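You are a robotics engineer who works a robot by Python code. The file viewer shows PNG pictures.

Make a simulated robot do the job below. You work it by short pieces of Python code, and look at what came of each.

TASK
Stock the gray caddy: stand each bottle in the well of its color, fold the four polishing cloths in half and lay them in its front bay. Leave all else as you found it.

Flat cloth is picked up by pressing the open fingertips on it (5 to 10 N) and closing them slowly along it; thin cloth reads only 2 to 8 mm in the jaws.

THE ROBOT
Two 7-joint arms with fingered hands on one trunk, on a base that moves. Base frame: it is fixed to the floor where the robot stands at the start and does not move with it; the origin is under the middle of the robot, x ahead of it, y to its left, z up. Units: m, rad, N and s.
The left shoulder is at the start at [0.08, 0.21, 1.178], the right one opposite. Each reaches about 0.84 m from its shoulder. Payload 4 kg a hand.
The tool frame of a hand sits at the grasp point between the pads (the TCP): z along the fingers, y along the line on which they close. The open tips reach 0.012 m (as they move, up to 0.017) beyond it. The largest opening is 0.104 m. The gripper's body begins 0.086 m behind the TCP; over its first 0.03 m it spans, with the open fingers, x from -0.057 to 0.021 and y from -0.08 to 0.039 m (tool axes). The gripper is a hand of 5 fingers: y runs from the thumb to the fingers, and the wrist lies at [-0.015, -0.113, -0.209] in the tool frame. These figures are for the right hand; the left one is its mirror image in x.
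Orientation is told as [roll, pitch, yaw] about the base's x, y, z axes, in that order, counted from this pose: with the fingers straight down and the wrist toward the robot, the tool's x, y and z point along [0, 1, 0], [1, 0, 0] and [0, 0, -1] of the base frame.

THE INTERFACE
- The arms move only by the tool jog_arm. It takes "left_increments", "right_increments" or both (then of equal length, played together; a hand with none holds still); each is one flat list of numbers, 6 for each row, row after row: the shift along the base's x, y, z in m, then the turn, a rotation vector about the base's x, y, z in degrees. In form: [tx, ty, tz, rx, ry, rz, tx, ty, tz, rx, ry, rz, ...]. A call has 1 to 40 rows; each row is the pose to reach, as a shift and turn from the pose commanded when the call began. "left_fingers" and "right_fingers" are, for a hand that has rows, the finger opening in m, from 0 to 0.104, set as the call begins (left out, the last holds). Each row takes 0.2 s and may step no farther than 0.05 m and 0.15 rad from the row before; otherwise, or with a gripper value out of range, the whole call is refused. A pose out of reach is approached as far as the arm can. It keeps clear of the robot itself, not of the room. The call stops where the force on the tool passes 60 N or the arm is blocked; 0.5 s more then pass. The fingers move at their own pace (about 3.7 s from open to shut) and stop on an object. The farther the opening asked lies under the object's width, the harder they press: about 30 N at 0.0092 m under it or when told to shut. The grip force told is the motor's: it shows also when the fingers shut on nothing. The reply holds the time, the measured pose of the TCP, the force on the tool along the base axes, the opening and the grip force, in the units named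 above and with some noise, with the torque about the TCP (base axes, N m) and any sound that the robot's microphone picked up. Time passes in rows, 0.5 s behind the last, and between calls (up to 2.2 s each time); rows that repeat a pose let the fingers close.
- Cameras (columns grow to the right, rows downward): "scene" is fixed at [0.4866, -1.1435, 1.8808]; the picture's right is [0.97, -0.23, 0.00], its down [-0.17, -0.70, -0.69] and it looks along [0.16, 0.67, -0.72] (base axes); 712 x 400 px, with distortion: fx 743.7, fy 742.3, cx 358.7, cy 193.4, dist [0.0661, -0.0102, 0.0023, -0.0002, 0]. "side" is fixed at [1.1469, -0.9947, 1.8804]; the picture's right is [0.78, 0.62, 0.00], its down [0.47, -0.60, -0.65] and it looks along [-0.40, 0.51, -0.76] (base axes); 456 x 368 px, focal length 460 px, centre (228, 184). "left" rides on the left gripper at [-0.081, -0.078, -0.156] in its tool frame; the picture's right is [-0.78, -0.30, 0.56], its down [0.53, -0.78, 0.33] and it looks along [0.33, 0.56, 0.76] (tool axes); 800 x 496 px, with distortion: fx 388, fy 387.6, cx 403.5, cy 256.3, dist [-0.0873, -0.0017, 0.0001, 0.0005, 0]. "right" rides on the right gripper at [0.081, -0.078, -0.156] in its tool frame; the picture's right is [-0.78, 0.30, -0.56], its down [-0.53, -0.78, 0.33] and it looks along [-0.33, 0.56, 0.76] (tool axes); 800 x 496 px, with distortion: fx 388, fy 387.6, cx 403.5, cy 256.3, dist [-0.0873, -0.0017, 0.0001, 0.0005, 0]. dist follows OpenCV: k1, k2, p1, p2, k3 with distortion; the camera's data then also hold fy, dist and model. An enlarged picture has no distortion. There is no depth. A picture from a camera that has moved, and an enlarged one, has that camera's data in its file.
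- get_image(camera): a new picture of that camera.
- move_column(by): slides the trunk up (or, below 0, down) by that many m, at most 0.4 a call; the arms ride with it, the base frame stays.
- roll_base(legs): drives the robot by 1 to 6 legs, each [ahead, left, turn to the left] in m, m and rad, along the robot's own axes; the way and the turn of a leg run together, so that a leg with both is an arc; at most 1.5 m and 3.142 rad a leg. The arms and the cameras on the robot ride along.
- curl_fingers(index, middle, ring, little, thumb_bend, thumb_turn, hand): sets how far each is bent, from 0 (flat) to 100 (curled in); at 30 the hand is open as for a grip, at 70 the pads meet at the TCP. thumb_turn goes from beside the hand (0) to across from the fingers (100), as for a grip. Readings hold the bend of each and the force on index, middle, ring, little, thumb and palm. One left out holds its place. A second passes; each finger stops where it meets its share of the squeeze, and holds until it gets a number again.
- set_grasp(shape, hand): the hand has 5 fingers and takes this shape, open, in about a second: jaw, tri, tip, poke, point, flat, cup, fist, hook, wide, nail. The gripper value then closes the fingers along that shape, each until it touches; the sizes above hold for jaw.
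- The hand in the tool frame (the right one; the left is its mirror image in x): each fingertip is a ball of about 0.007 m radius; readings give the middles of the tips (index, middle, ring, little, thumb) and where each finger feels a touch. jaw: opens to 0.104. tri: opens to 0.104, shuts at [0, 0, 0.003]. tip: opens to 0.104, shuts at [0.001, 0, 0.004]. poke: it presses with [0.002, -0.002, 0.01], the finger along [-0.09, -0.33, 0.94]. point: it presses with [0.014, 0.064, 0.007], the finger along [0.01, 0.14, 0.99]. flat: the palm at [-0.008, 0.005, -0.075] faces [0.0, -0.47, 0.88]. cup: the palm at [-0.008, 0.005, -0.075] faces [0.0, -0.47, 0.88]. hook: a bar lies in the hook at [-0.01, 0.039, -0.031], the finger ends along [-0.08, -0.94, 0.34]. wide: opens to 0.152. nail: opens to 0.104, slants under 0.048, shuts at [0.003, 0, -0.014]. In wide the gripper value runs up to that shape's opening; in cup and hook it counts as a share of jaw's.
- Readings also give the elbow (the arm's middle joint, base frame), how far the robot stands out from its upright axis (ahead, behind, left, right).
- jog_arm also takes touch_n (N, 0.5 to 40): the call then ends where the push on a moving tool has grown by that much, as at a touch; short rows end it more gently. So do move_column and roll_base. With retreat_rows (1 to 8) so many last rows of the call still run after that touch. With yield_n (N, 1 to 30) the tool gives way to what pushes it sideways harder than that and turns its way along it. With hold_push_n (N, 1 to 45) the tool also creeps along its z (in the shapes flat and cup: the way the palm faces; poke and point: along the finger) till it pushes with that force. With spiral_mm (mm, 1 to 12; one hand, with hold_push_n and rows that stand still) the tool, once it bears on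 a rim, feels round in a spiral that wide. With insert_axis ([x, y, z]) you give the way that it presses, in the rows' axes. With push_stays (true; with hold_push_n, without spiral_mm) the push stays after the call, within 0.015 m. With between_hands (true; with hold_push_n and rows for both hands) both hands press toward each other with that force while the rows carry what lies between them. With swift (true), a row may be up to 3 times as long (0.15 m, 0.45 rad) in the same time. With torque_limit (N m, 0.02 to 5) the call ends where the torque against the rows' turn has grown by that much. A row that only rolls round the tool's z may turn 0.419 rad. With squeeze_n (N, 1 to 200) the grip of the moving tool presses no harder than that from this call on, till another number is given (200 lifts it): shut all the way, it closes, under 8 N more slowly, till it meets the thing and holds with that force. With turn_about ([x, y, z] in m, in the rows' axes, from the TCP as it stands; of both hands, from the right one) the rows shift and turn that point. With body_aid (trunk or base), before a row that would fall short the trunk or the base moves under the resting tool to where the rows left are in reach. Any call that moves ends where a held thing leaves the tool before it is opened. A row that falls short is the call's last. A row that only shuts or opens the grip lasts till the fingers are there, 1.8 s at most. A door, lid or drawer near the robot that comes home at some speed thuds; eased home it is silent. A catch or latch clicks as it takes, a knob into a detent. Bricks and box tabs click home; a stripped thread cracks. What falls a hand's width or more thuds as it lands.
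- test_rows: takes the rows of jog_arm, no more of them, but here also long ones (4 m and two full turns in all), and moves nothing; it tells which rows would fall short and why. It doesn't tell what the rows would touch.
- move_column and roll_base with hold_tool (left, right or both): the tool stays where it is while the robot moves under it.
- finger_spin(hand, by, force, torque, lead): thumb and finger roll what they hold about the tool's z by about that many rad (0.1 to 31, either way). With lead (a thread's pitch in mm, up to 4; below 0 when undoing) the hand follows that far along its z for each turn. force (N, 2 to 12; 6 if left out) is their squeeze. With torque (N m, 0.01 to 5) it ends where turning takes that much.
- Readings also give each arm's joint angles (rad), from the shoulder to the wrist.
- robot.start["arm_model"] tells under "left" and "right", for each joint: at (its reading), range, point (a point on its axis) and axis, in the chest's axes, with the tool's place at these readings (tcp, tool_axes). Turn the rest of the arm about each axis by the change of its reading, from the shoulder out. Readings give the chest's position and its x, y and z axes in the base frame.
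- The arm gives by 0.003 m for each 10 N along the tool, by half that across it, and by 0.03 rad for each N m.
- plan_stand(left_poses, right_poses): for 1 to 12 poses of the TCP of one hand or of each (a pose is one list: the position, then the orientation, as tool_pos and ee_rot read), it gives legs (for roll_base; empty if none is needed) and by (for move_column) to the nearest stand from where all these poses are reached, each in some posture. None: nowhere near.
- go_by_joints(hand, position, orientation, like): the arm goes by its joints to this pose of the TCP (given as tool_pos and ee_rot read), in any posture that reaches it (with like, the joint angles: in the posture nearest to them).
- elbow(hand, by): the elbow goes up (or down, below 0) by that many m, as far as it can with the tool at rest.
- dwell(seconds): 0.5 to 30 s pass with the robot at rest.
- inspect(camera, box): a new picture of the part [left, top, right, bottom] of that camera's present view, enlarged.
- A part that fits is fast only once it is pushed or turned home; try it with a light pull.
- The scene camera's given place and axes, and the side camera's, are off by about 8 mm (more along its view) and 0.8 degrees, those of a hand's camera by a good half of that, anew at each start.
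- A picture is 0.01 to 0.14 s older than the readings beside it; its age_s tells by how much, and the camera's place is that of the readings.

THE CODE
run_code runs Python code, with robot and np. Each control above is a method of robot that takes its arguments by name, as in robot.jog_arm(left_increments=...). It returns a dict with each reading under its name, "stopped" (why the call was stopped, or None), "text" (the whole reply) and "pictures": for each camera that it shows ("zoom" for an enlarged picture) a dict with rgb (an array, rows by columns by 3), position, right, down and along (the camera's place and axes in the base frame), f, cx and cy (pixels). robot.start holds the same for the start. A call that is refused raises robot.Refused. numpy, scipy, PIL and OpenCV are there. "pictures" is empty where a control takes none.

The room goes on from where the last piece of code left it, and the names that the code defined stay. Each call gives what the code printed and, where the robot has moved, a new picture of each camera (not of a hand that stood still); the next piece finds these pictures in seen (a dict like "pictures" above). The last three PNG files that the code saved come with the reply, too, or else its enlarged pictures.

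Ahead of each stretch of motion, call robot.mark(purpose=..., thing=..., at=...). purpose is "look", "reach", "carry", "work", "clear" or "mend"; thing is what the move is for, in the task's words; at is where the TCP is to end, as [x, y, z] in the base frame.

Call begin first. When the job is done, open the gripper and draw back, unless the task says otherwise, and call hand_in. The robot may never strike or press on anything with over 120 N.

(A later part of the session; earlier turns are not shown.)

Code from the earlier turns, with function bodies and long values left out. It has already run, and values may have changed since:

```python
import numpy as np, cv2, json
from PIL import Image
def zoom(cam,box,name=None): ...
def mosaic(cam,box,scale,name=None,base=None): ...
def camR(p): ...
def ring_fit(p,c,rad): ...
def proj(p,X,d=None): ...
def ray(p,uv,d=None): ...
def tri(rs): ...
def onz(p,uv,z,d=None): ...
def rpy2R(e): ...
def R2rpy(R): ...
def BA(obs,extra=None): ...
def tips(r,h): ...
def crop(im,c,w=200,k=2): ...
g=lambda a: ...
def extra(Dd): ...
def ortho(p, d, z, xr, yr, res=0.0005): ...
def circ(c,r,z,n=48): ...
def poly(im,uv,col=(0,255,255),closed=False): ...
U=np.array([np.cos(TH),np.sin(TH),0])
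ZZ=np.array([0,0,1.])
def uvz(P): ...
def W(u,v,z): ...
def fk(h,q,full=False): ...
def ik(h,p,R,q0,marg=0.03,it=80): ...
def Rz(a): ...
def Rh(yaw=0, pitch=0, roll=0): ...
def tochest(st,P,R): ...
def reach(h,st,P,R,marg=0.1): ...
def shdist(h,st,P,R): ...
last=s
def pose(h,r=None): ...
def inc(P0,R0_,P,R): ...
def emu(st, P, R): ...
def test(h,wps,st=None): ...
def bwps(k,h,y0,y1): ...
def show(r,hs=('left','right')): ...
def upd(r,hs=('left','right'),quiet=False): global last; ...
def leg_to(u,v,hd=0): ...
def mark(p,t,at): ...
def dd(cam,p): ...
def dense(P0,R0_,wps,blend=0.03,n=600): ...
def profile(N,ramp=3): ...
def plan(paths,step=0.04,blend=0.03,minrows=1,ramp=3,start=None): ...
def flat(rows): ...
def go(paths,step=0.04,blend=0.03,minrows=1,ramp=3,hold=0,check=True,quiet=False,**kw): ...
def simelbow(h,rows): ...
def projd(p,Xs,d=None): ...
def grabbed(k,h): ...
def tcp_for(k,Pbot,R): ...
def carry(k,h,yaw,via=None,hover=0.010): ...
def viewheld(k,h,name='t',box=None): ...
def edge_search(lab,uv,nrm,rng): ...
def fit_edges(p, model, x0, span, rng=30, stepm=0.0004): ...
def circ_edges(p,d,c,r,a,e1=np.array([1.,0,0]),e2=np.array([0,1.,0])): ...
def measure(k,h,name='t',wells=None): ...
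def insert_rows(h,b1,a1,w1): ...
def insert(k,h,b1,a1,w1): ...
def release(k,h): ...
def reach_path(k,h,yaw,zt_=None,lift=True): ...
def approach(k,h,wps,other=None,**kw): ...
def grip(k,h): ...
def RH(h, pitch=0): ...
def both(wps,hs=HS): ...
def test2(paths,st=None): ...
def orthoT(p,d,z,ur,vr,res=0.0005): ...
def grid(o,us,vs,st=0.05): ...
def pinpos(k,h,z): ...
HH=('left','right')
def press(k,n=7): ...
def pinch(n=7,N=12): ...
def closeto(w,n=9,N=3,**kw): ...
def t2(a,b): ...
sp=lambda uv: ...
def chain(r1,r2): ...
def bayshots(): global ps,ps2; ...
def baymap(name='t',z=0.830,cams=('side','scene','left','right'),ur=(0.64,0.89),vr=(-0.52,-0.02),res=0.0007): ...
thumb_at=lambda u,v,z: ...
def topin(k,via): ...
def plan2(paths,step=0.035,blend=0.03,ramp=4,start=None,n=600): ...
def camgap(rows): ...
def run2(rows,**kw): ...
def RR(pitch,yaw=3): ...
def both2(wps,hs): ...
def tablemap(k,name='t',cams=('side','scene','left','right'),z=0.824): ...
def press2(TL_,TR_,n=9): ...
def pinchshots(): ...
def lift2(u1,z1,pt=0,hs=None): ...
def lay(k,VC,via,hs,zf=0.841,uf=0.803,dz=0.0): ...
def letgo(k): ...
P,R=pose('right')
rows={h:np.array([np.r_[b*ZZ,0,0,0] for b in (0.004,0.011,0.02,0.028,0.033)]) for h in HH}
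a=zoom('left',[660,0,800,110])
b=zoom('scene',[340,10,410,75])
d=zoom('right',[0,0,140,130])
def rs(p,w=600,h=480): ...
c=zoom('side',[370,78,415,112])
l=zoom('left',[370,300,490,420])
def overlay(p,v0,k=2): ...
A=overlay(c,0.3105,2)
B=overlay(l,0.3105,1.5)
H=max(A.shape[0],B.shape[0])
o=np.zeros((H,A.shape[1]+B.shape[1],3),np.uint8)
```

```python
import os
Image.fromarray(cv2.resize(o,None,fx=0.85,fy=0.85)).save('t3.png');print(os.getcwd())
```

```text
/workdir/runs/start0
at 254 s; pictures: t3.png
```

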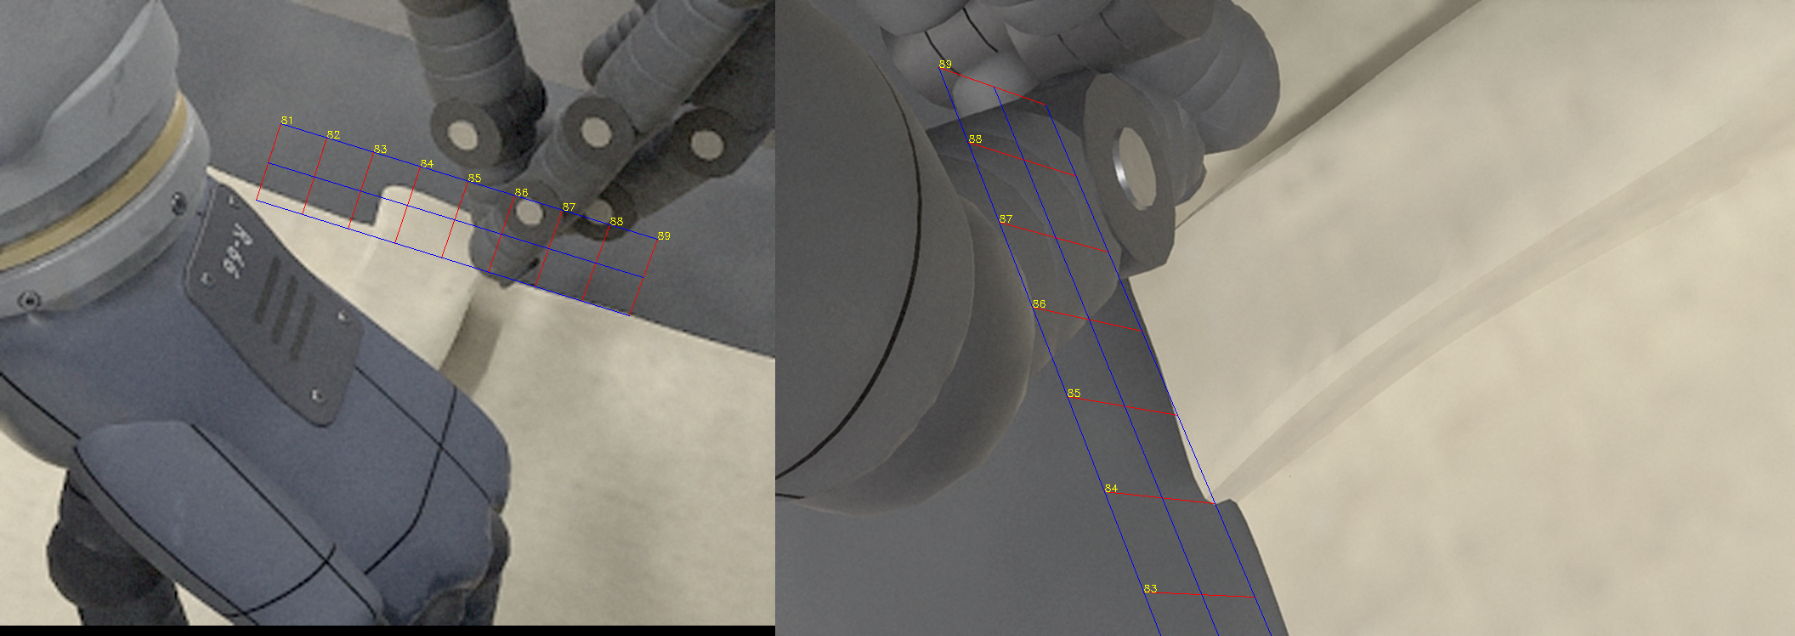

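```python
def rows1(h,wps):
    P,R=pose(h);return [float(a) for w in wps for a in inc(P,R,w[0],w[1])]
def press1(h,T,R_=None,n=9,N=6):
    R_=RH(h) if R_ is None else R_
    P,R=pose(h);a=np.array(inc(P,R,T,R_));a[2]=max(a[2],-0.004)
    upd(robot.jog_arm(**{h+'_increments':[float(x) for x in np.array([a*0.6]+[a]*N).ravel()]},hold_push_n=n),(h,))
    print(uvz(tips(last,h))[[0,1,4]].ravel())
mark('mend','beige polishing cloth',W(0.842,0.287,0.833))
Rl=RH('left')
wp=[(W(u,0.287,z),Rl) for u,z in[(0.860,0.853),(0.857,0.854),(0.854,0.854),(0.851,0.853),(0.849,0.851),(0.848,0.847),(0.848,0.842),(0.848,0.838)]]
upd(robot.jog_arm(left_increments=rows1('left',wp),left_fingers=0.040),('left',))
press1('left',W(0.848,0.287,0.835),n=8)
pinchshots();tablemap('beige')
```

```text
t 256.1 stopped None base [0.229, 0.0577, 0.171] chest z 1.2953
  left uvz [0.8479 0.2873 0.8376] rpy [ 0.   0.1 -5.9] F [0.5, -1.8, -0.2] w 0.0402 g 0.0 ff [0.0, 0.0, 0.1, 0.1, 0.0, 0.0] elb [0.4407 0.2483 1.023 ] q [0.14, 0.503, 0.08, 1.089, 0.19, -0.979, -0.386]
  >> left joints allow a turn about the tool's z of: [1.222, -1.92]
t 257.7 stopped None base [0.229, 0.0577, 0.171] chest z 1.2953
  left uvz [0.8491 0.2869 0.8325] rpy [ 0.1  0.  -5.9] F [-1.2, -2.0, 8.6] w 0.0413 g 0.1 ff [0.1, 0.0, 0.0, 0.1, 0.0, 0.0] elb [0.4427 0.248  1.024 ] q [0.14, 0.508, 0.08, 1.061, 0.19, -0.956, -0.389]
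  >> left joints allow a turn about the tool's z of: [1.047, -1.745]
[0.8751 0.2779 0.8276 0.8765 0.2952 0.8283 0.8206 0.2896 0.8294]
at 258 s; pictures: scene, left, side, t2.png, t.png
```

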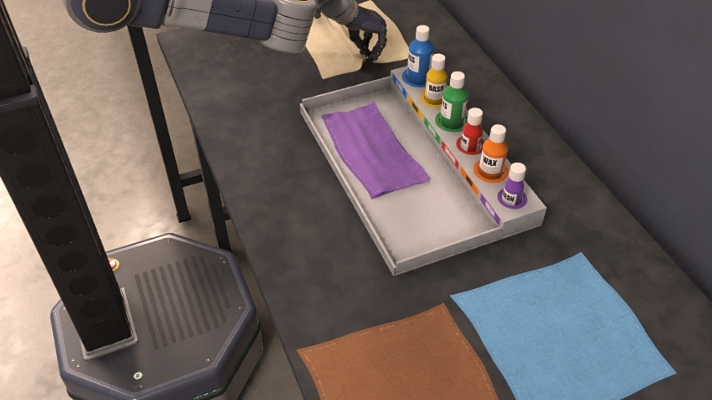

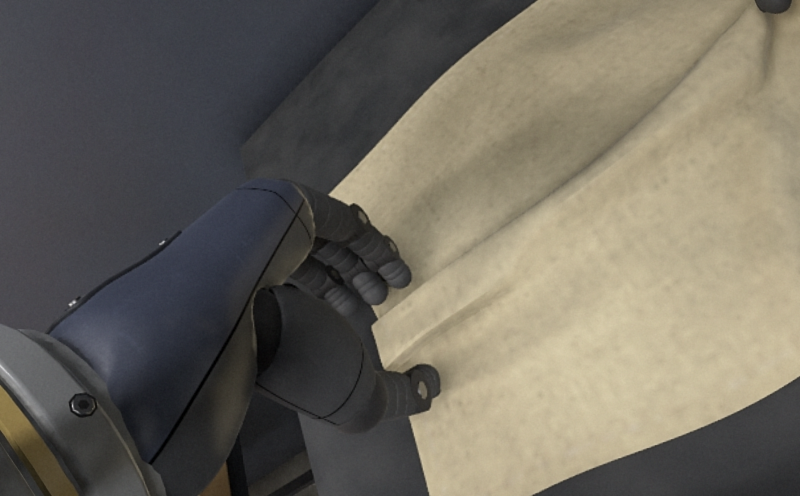

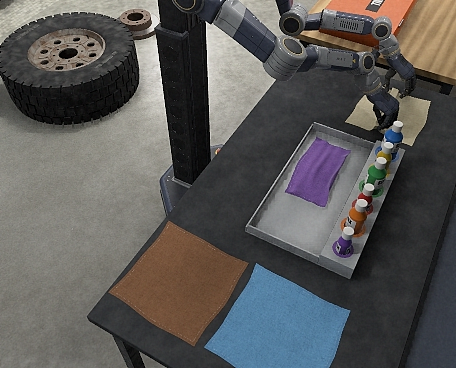

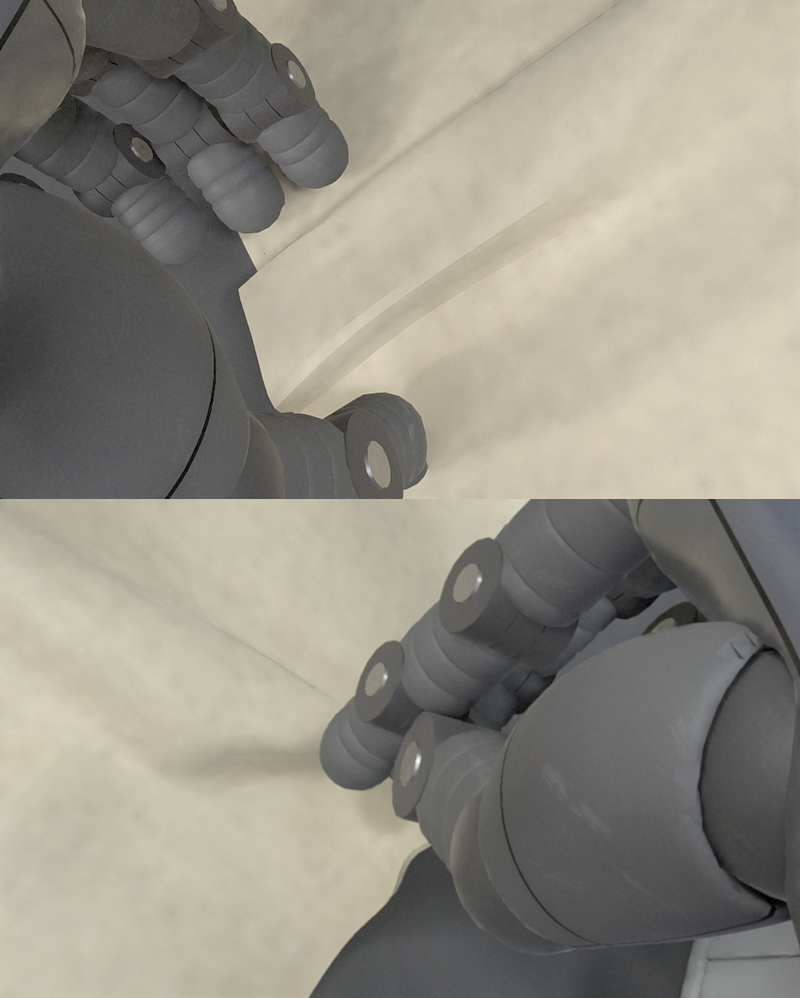

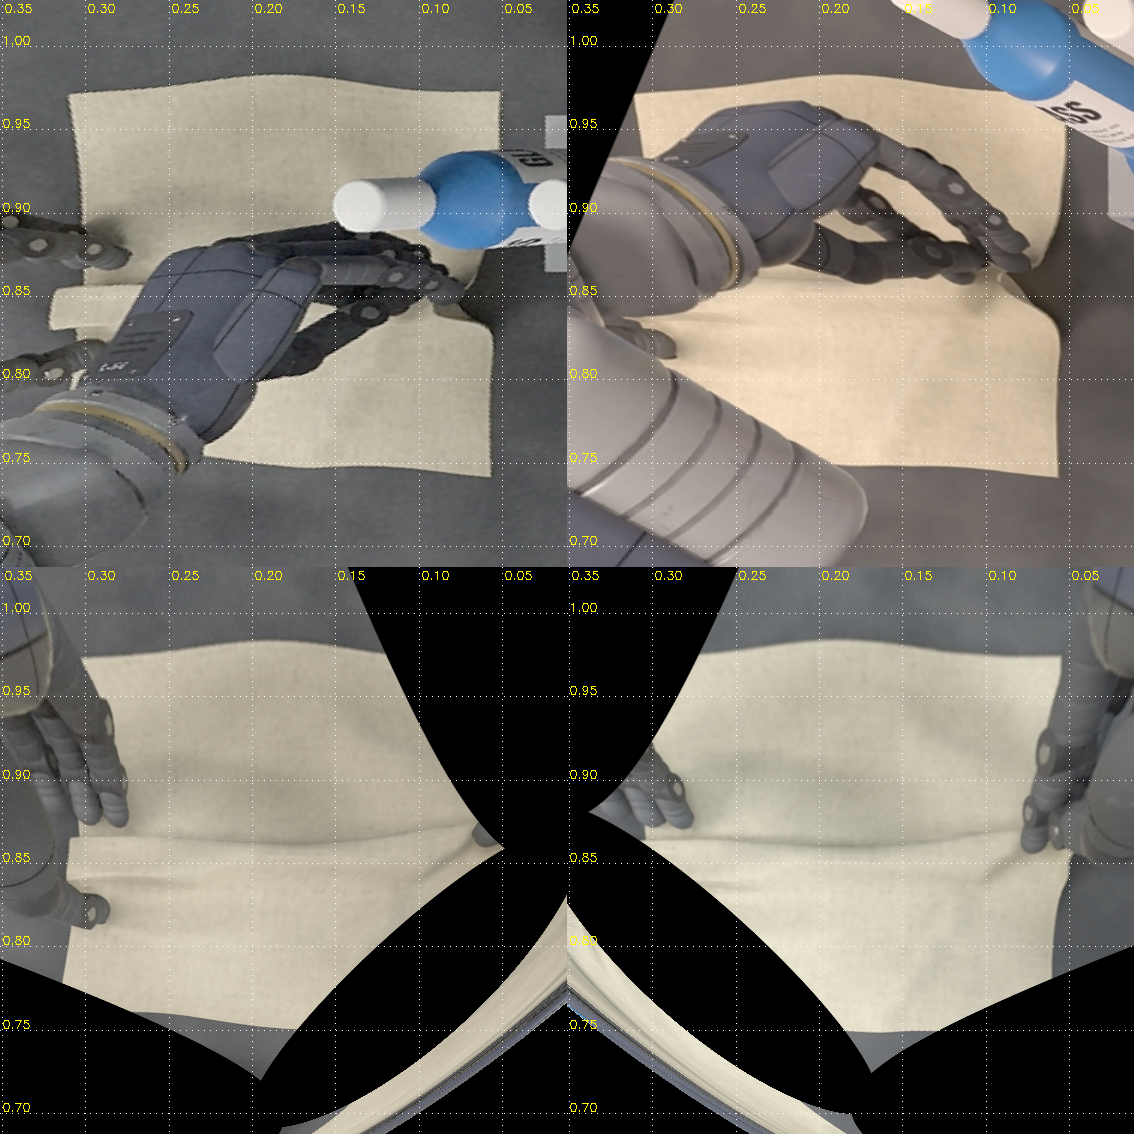

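```python
rows=[np.r_[-0.006*U*min(1,(i+1)/7),0,0,0] for i in range(9)]
upd(robot.jog_arm(left_increments=[float(x) for x in np.ravel(rows)],left_fingers=0.090,hold_push_n=8),('left',))
print(uvz(tips(last,'left'))[[0,1,4]].ravel())
tablemap('beige')
```

```text
t 260.4 stopped None base [0.229, 0.0577, 0.171] chest z 1.2953
  left uvz [0.8442 0.2864 0.8324] rpy [ 0.1 -0.4 -5.9] F [1.6, -0.9, 4.9] w 0.0803 g 1.0 ff [0.0, 0.0, 0.0, 0.1, 0.1, 0.0] elb [0.4354 0.2472 1.021 ] q [0.14, 0.483, 0.08, 1.094, 0.194, -0.958, -0.393]
  >> left joints allow a turn about the tool's z of: [1.222, -1.92]
[0.8871 0.2764 0.8277 0.8947 0.2917 0.8296 0.8004 0.292  0.829 ]
at 260 s; pictures: scene, left, side, t.png
```

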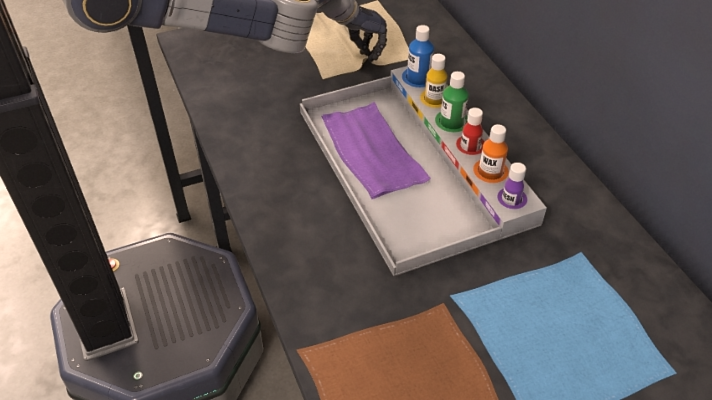

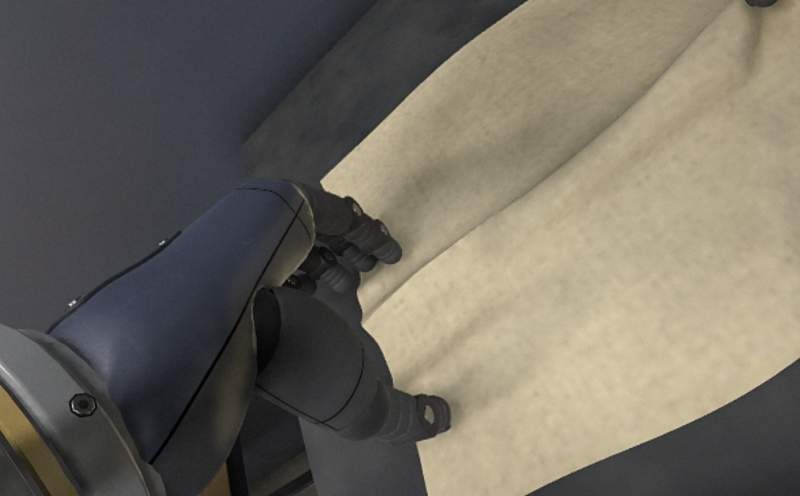

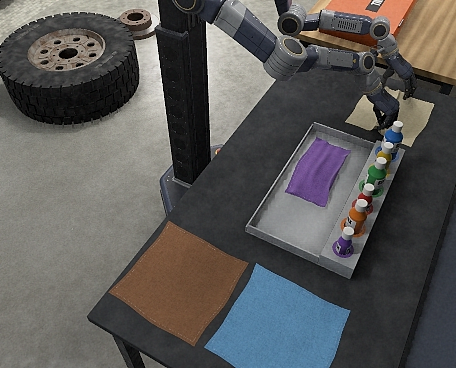

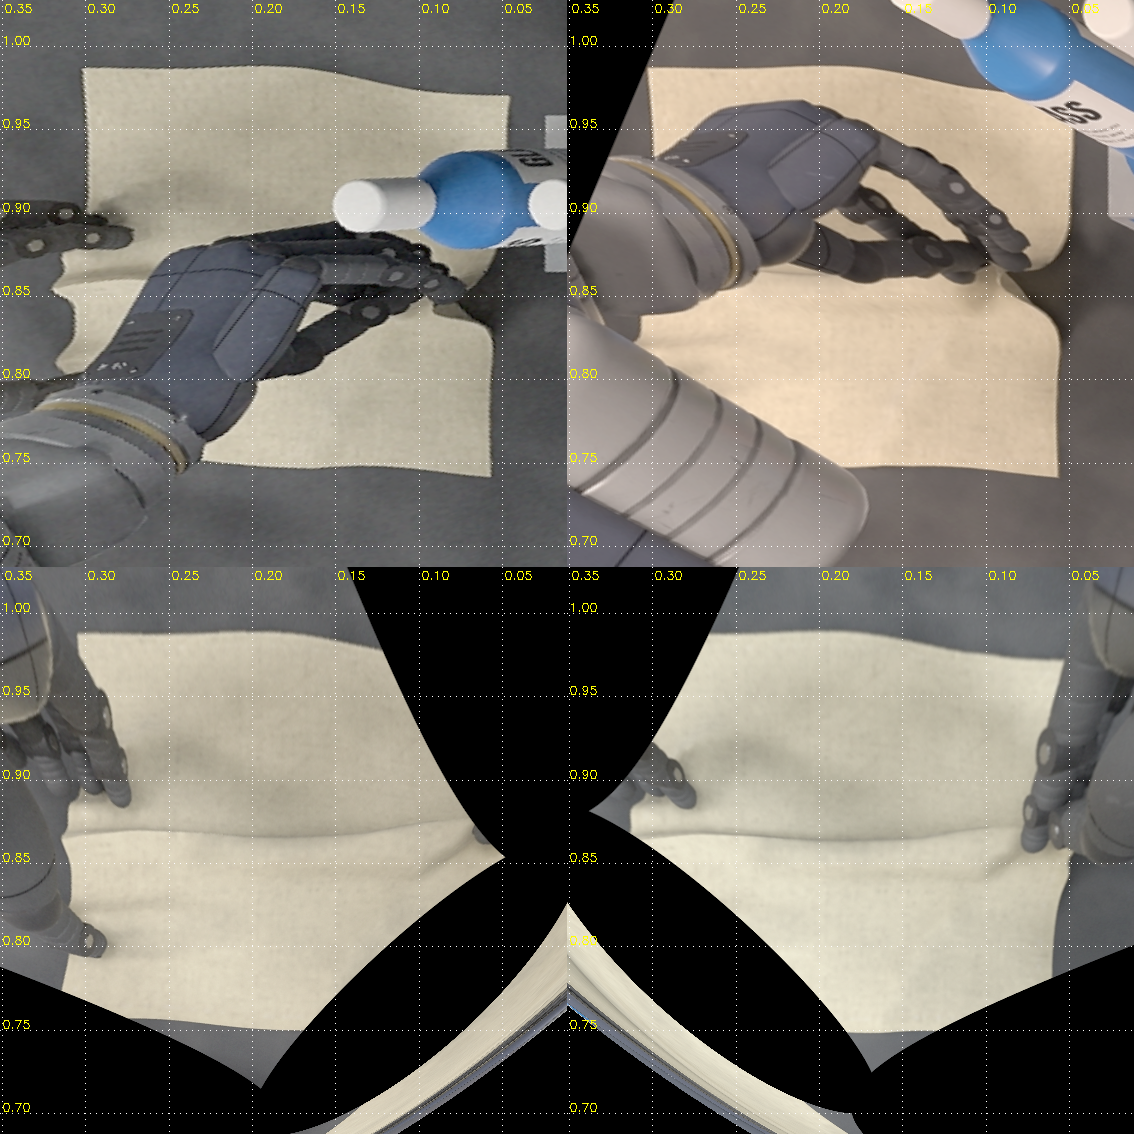

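```python
c=zoom('side',[362,78,412,116]);l=zoom('left',[300,220,520,450]);r=zoom('right',[0,0,200,160]);l2=zoom('left',[380,380,620,496])
A=overlay(c,0.309,2)
Image.fromarray(np.vstack([np.hstack([cv2.resize(A,(800,640)),rs(l,800,640)]),np.hstack([rs(r,800,500),rs(l2,800,500)])])).save('t3.png')
print(uvz(tips(last,'left')))
```

```text
[[0.8871 0.2764 0.8277]
 [0.8947 0.2917 0.8296]
 [0.8895 0.3097 0.833 ]
 [0.8927 0.3243 0.8465]
 [0.8004 0.292  0.829 ]]
at 260 s; pictures: t3.png
```

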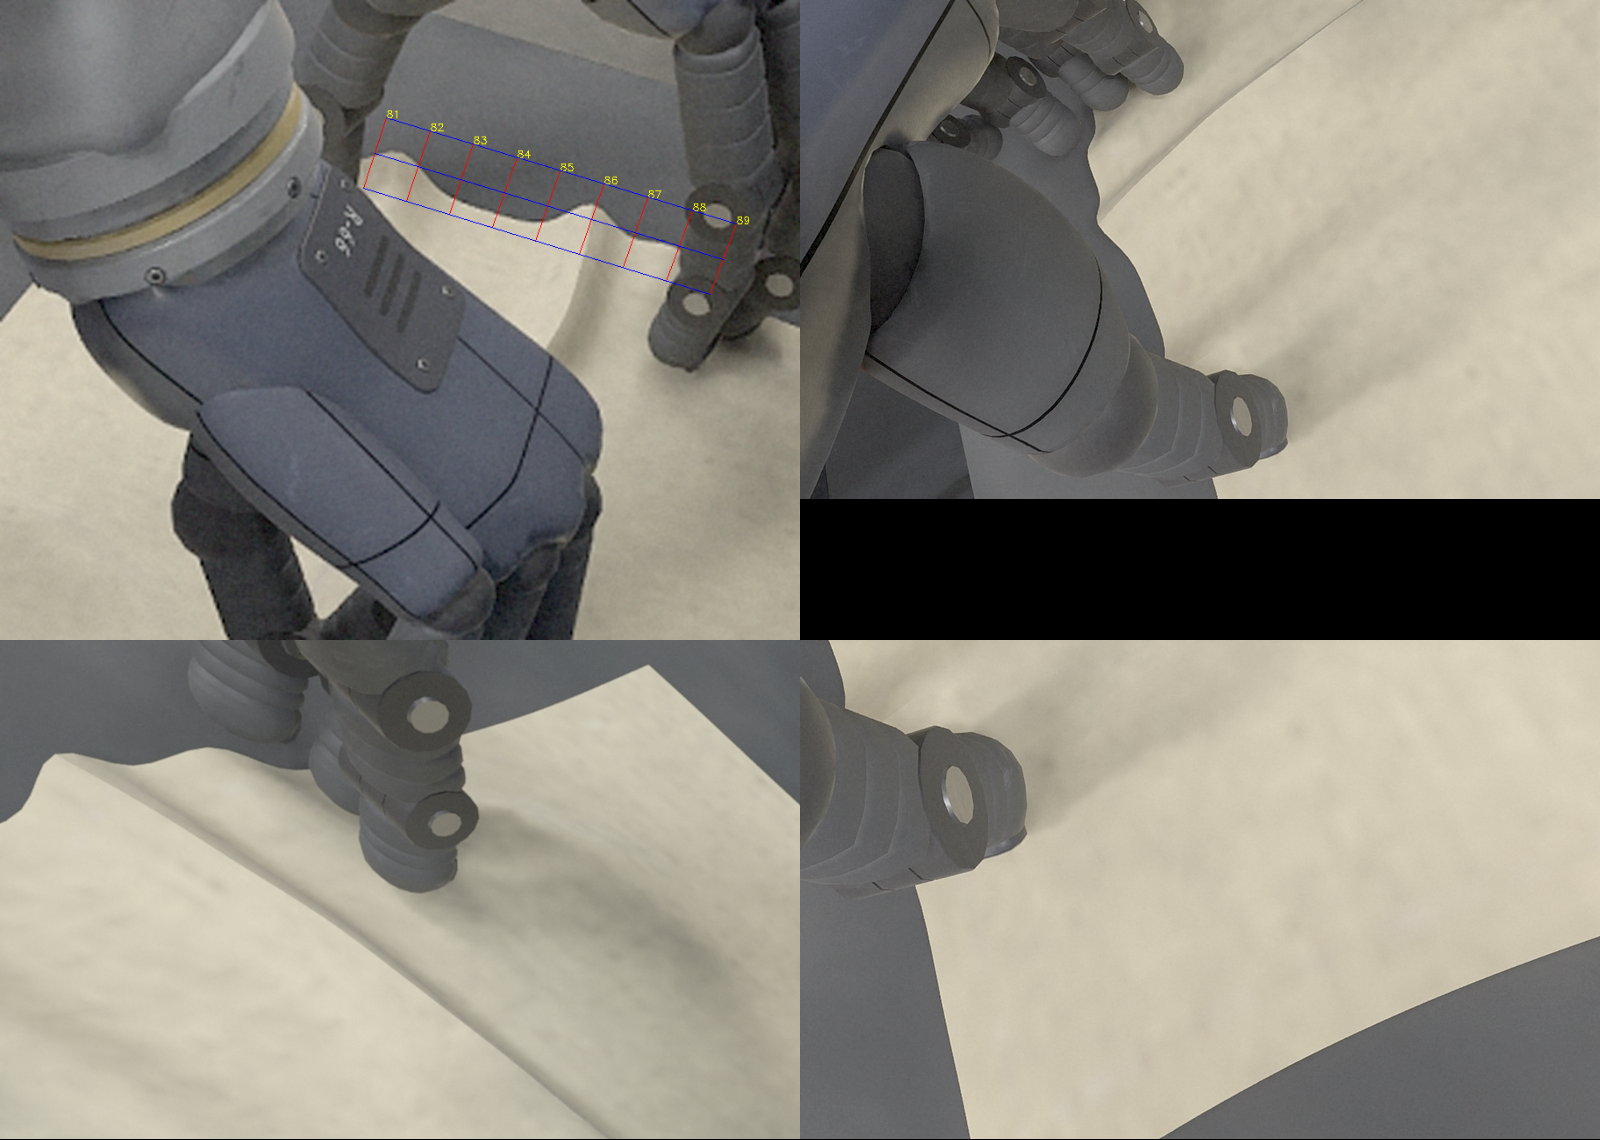

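```python
mark('mend','beige polishing cloth',W(0.861,0.282,0.833))
wp=[(W(u,v,z),Rl) for u,v,z in[(0.844,0.2865,0.841),(0.845,0.286,0.850),(0.849,0.285,0.854),(0.853,0.284,0.855),(0.857,0.283,0.854),(0.859,0.282,0.851),(0.860,0.282,0.847),(0.860,0.282,0.842),(0.860,0.282,0.838)]]
upd(robot.jog_arm(left_increments=rows1('left',wp),left_fingers=0.040),('left',))
press1('left',W(0.860,0.282,0.835),n=9)
def leftviews():
    c=zoom('side',[362,78,412,116]);l=zoom('left',[300,220,520,450]);r=zoom('right',[0,0,200,160]);s_=zoom('scene',[300,0,420,80])
    A=overlay(c,0.307,2)
    Image.fromarray(np.vstack([np.hstack([cv2.resize(A,(800,640)),rs(l,800,640)]),np.hstack([rs(r,800,500),rs(s_,800,500)])])).save('t3.png')
leftviews();tablemap('beige')
```

```text
t 261.4 stopped stopped in row 4 (left hand): the held thing left the tool; the commanded pose is now the measured one base [0.229, 0.0577, 0.171] chest z 1.2953
  left uvz [0.8482 0.2854 0.85  ] rpy [-0.2  0.4 -6.4] F [2.0, -0.5, -0.6] w 0.0325 g 0.0 ff [0.0, 0.0, 0.1, 0.0, 0.1, 0.0] elb [0.4438 0.2488 1.024 ] q [0.14, 0.513, 0.079, 1.117, 0.192, -1.026, -0.384]
  >> left joints allow a turn about the tool's z of: [1.222, -1.92] | stopped in row 4 (left hand): the held thing left the tool; the commanded pose is now the measured one
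t 263.1 stopped None base [0.229, 0.0577, 0.171] chest z 1.2954
  left uvz [0.861  0.2822 0.833 ] rpy [ 0.1 -0.1 -5.9] F [-2.0, -2.7, 9.0] w 0.041 g 0.1 ff [0.0, 0.0, 0.0, 0.0, 0.0, 0.0] elb [0.4529 0.2484 1.029 ] q [0.129, 0.546, 0.075, 1.007, 0.182, -0.935, -0.374]
  >> left joints allow a turn about the tool's z of: [1.047, -1.745]
[0.8873 0.2734 0.8297 0.8889 0.29   0.8289 0.8324 0.2849 0.8301]
at 263 s; pictures: scene, left, side, t3.png, t.png
```

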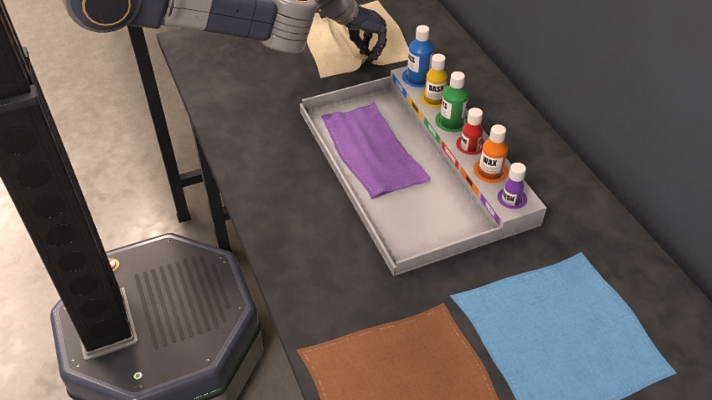

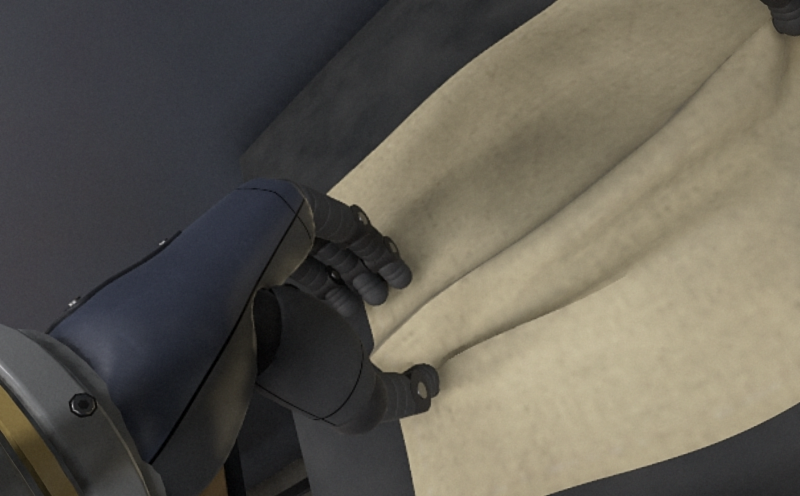

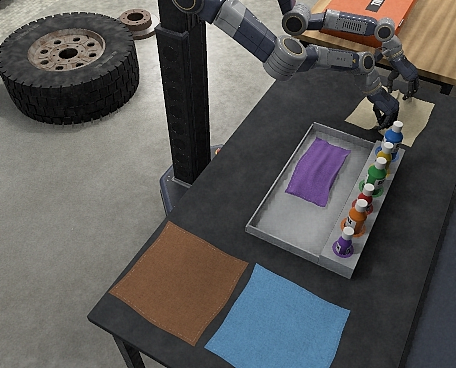

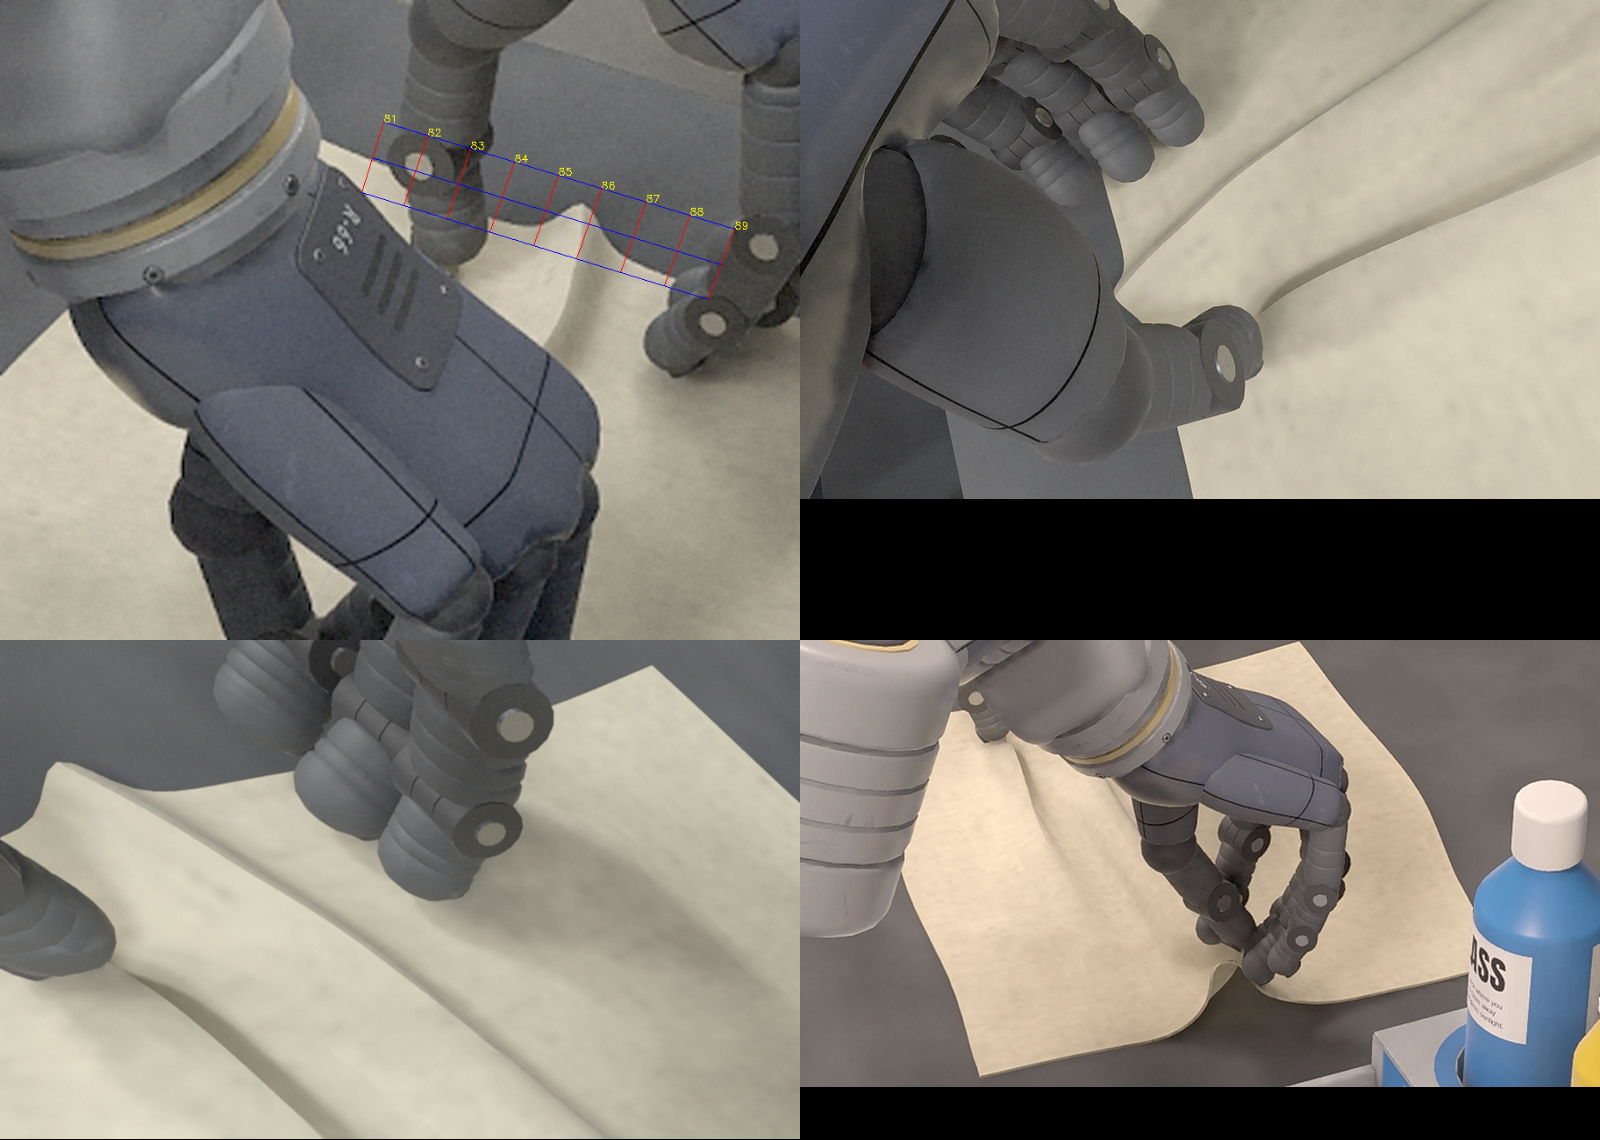

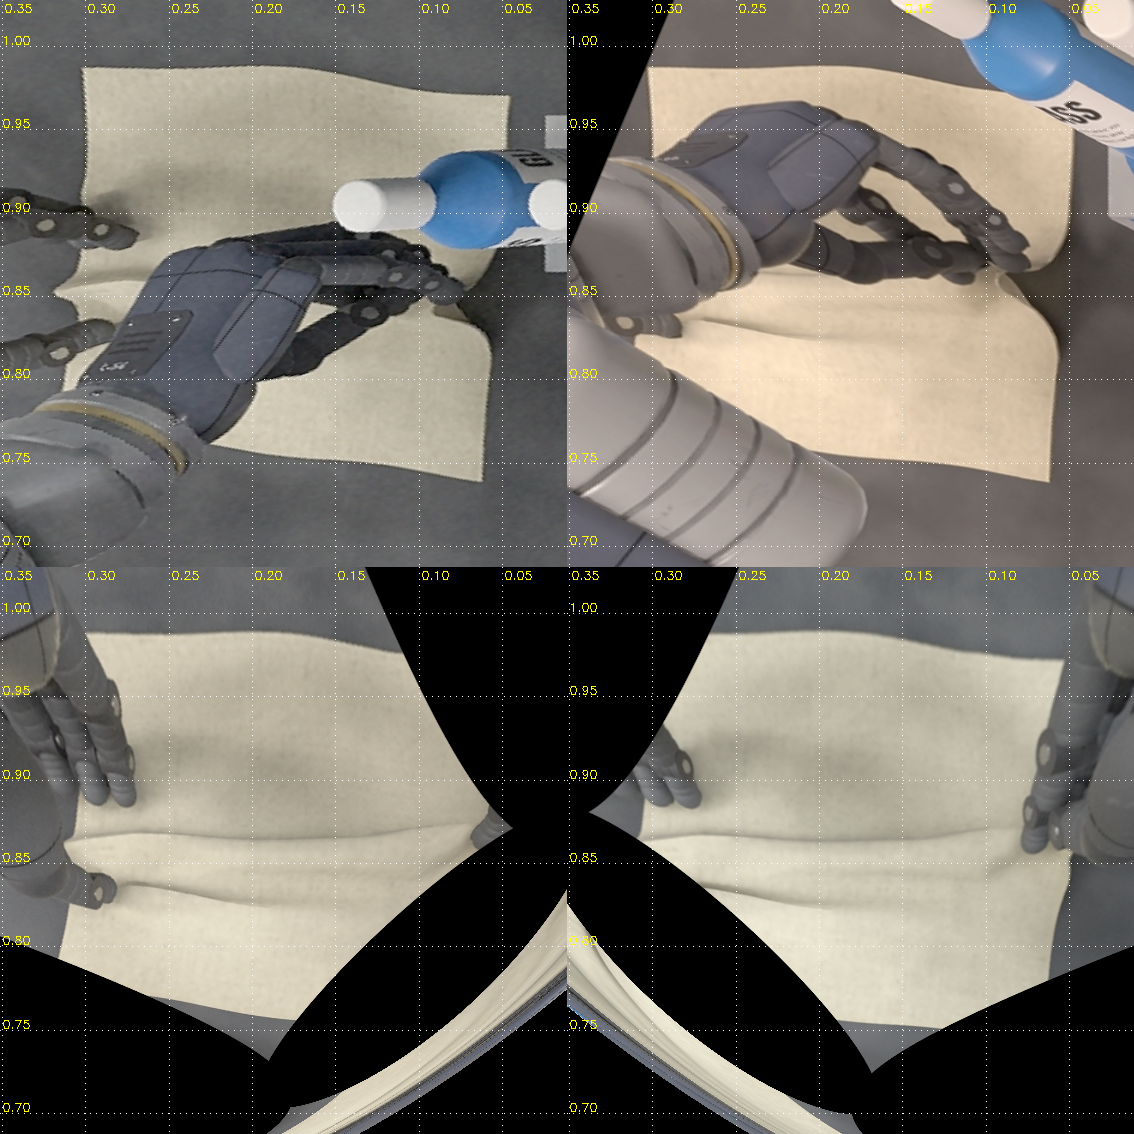

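```python
mark('mend','beige polishing cloth',W(0.862,0.283,0.833))
wp=[(W(u,v,z),Rl) for u,v,z in[(0.860,0.282,0.840),(0.860,0.282,0.850),(0.861,0.282,0.856)]]
upd(robot.jog_arm(left_increments=rows1('left',wp),left_fingers=0.046),('left',))
leftviews();tablemap('beige')
```

```text
t 264.2 stopped None base [0.229, 0.0577, 0.171] chest z 1.2953
  left uvz [0.8602 0.2816 0.8497] rpy [-0.1  0.1 -6. ] F [0.1, -1.7, -1.5] w 0.0456 g 0.2 ff [0.0, 0.0, 0.0, 0.0, 0.0, 0.1] elb [0.4529 0.2484 1.029 ] q [0.127, 0.546, 0.073, 1.068, 0.176, -0.997, -0.36]
  >> left joints allow a turn about the tool's z of: [1.047, -1.745]
at 264 s; pictures: scene, left, side, t3.png, t.png
```

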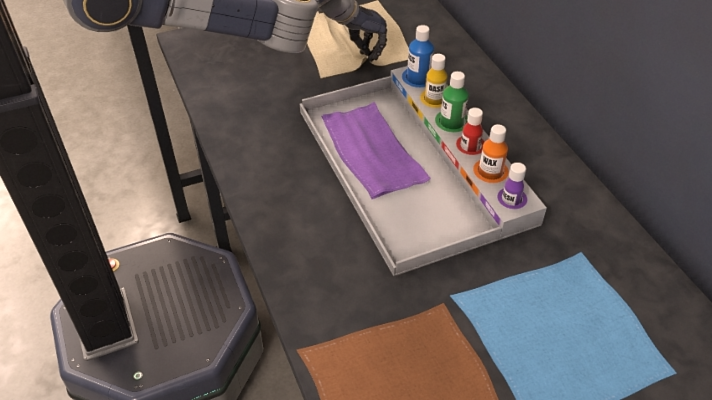

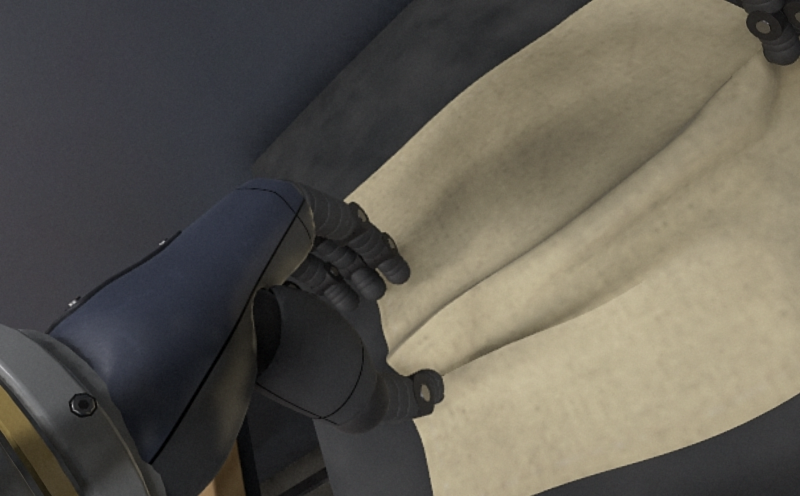

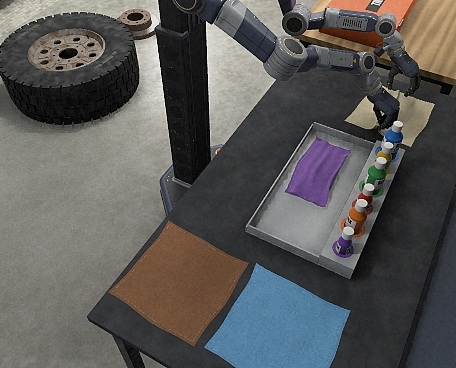

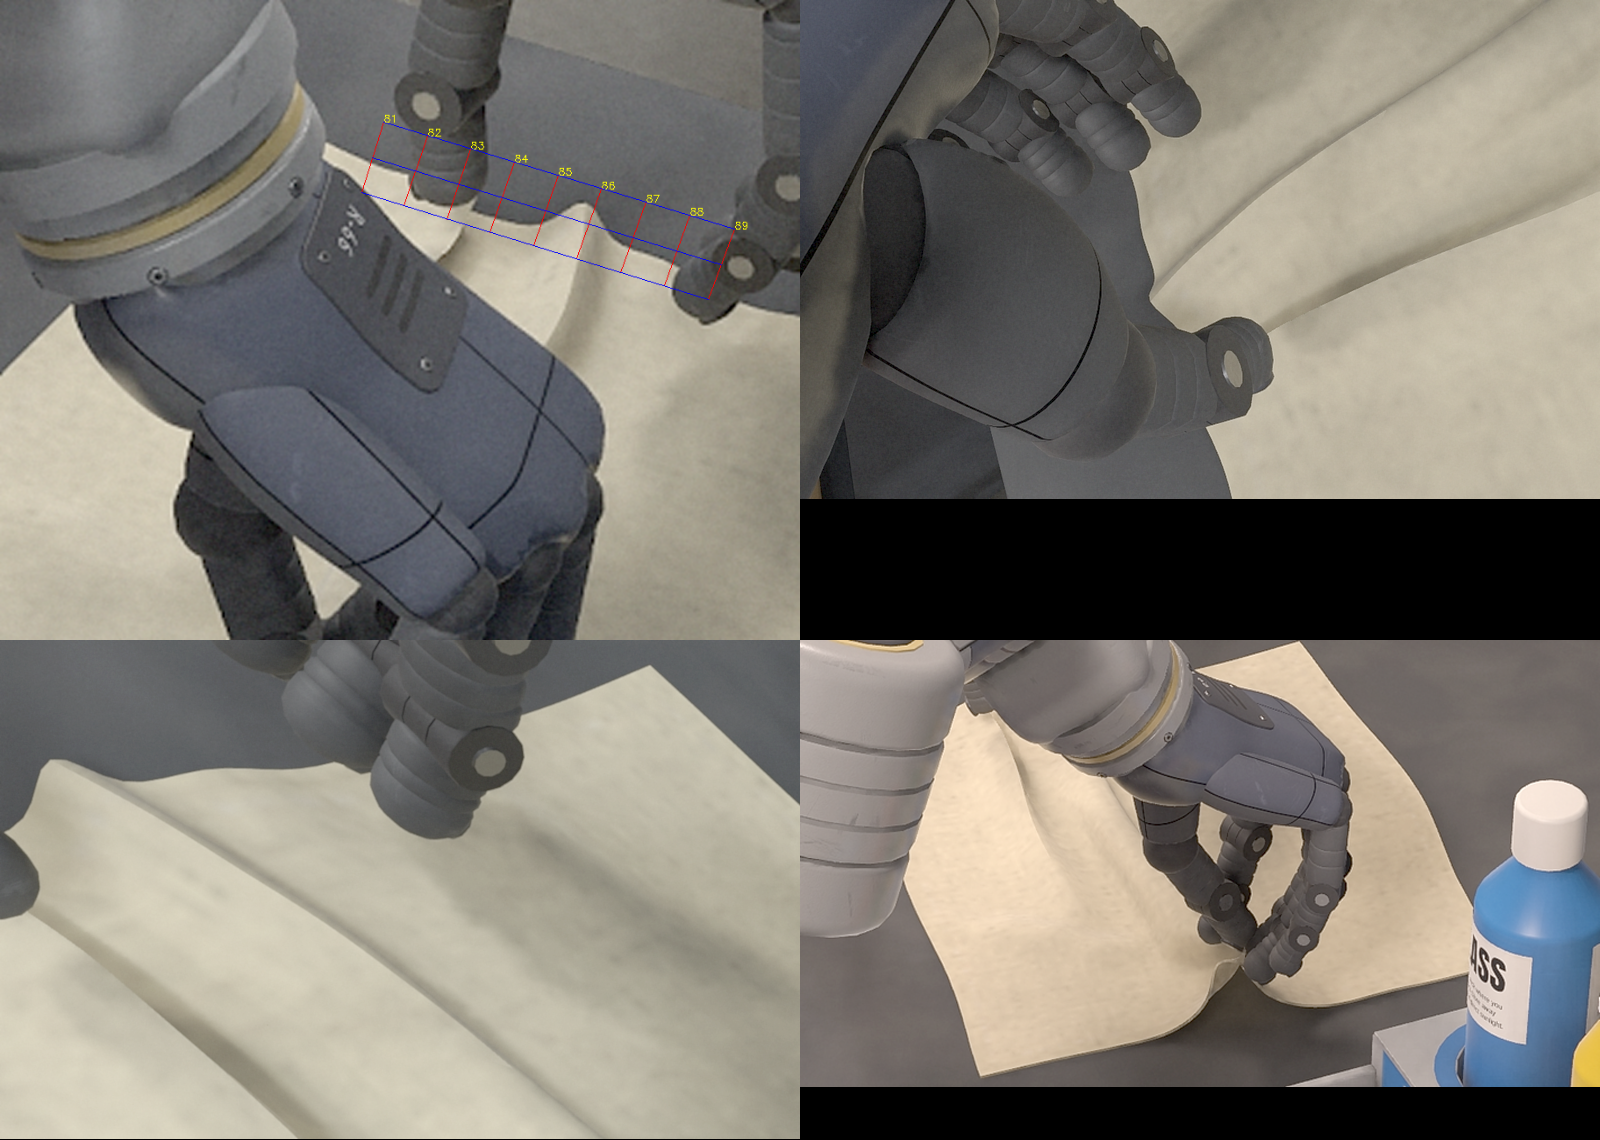

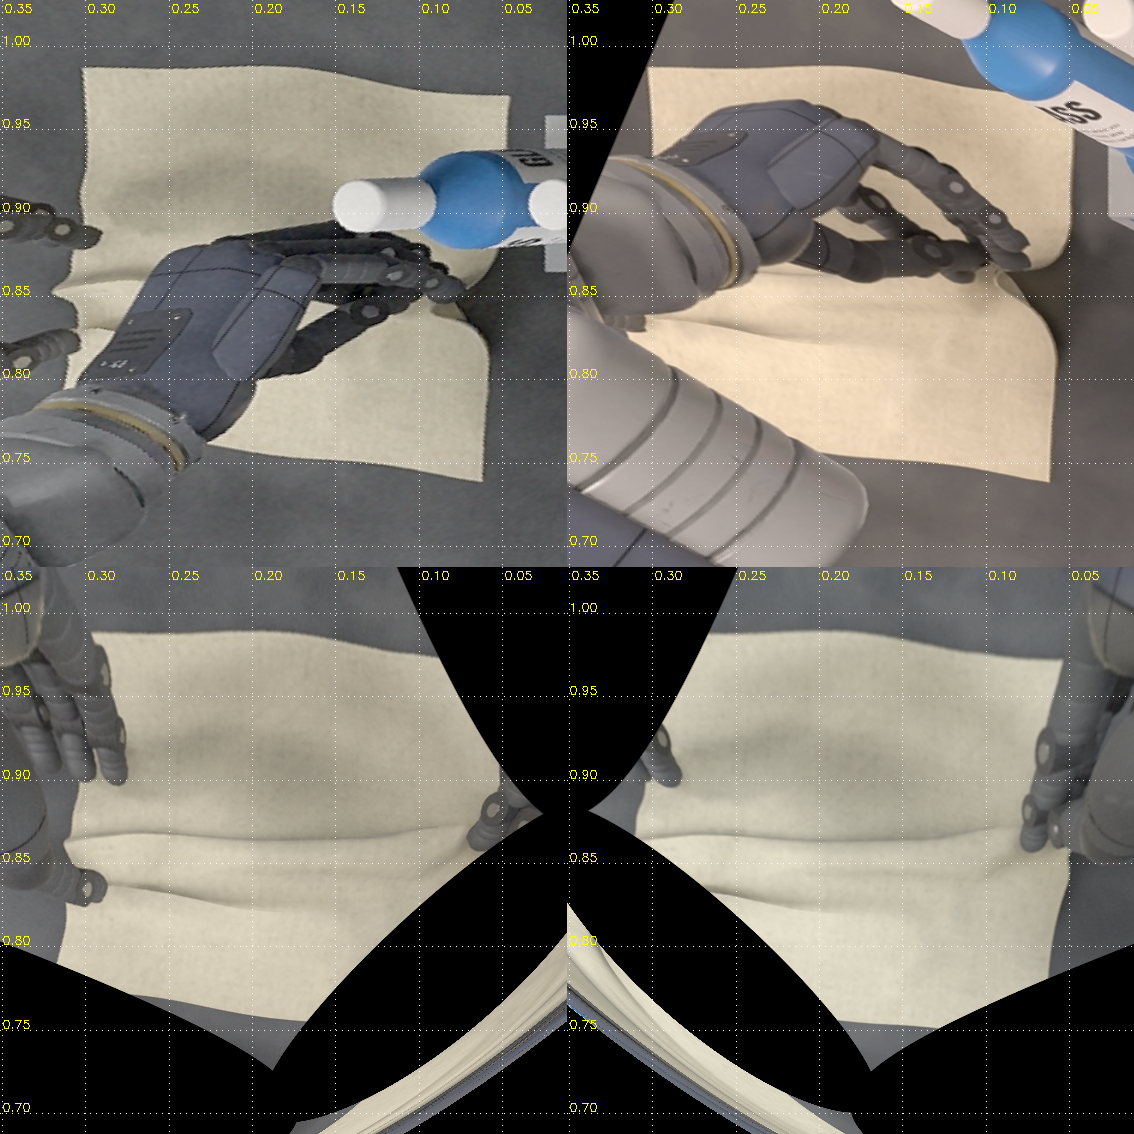

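```python
wp=[(W(u,v,z),Rl) for u,v,z in[(0.8605,0.282,0.857),(0.861,0.282,0.857),(0.861,0.283,0.856),(0.861,0.283,0.854),(0.861,0.283,0.850),(0.861,0.283,0.846),(0.861,0.283,0.843)]]
upd(robot.jog_arm(left_increments=rows1('left',wp),left_fingers=0.021),('left',))
press1('left',W(0.8605,0.283,0.835),n=8)
leftviews()
```

```text
t 265.8 stopped None base [0.229, 0.0577, 0.171] chest z 1.2953
  left uvz [0.8605 0.2834 0.8434] rpy [-0.1  0.1 -6. ] F [0.1, -0.6, 0.0] w 0.021 g 0.0 ff [0.0, 0.0, 0.1, 0.0, 0.1, 0.0] elb [0.453  0.2494 1.029 ] q [0.133, 0.546, 0.075, 1.045, 0.182, -0.977, -0.37]
  >> left joints allow a turn about the tool's z of: [1.047, -1.745]
t 267.7 stopped None base [0.229, 0.0577, 0.171] chest z 1.2953
  left uvz [0.8617 0.2835 0.8327] rpy [ 0.  -0.3 -5.9] F [-0.6, -0.7, 7.2] w 0.0202 g 0.0 ff [0.1, 0.0, 0.0, 0.1, 0.1, 0.0] elb [0.453  0.2494 1.029 ] q [0.133, 0.546, 0.075, 1.005, 0.187, -0.932, -0.379]
  >> left joints allow a turn about the tool's z of: [1.047, -1.745]
[0.8783 0.2756 0.8288 0.8797 0.2926 0.8294 0.8428 0.2847 0.8295]
at 268 s; pictures: scene, left, side, t3.png
```

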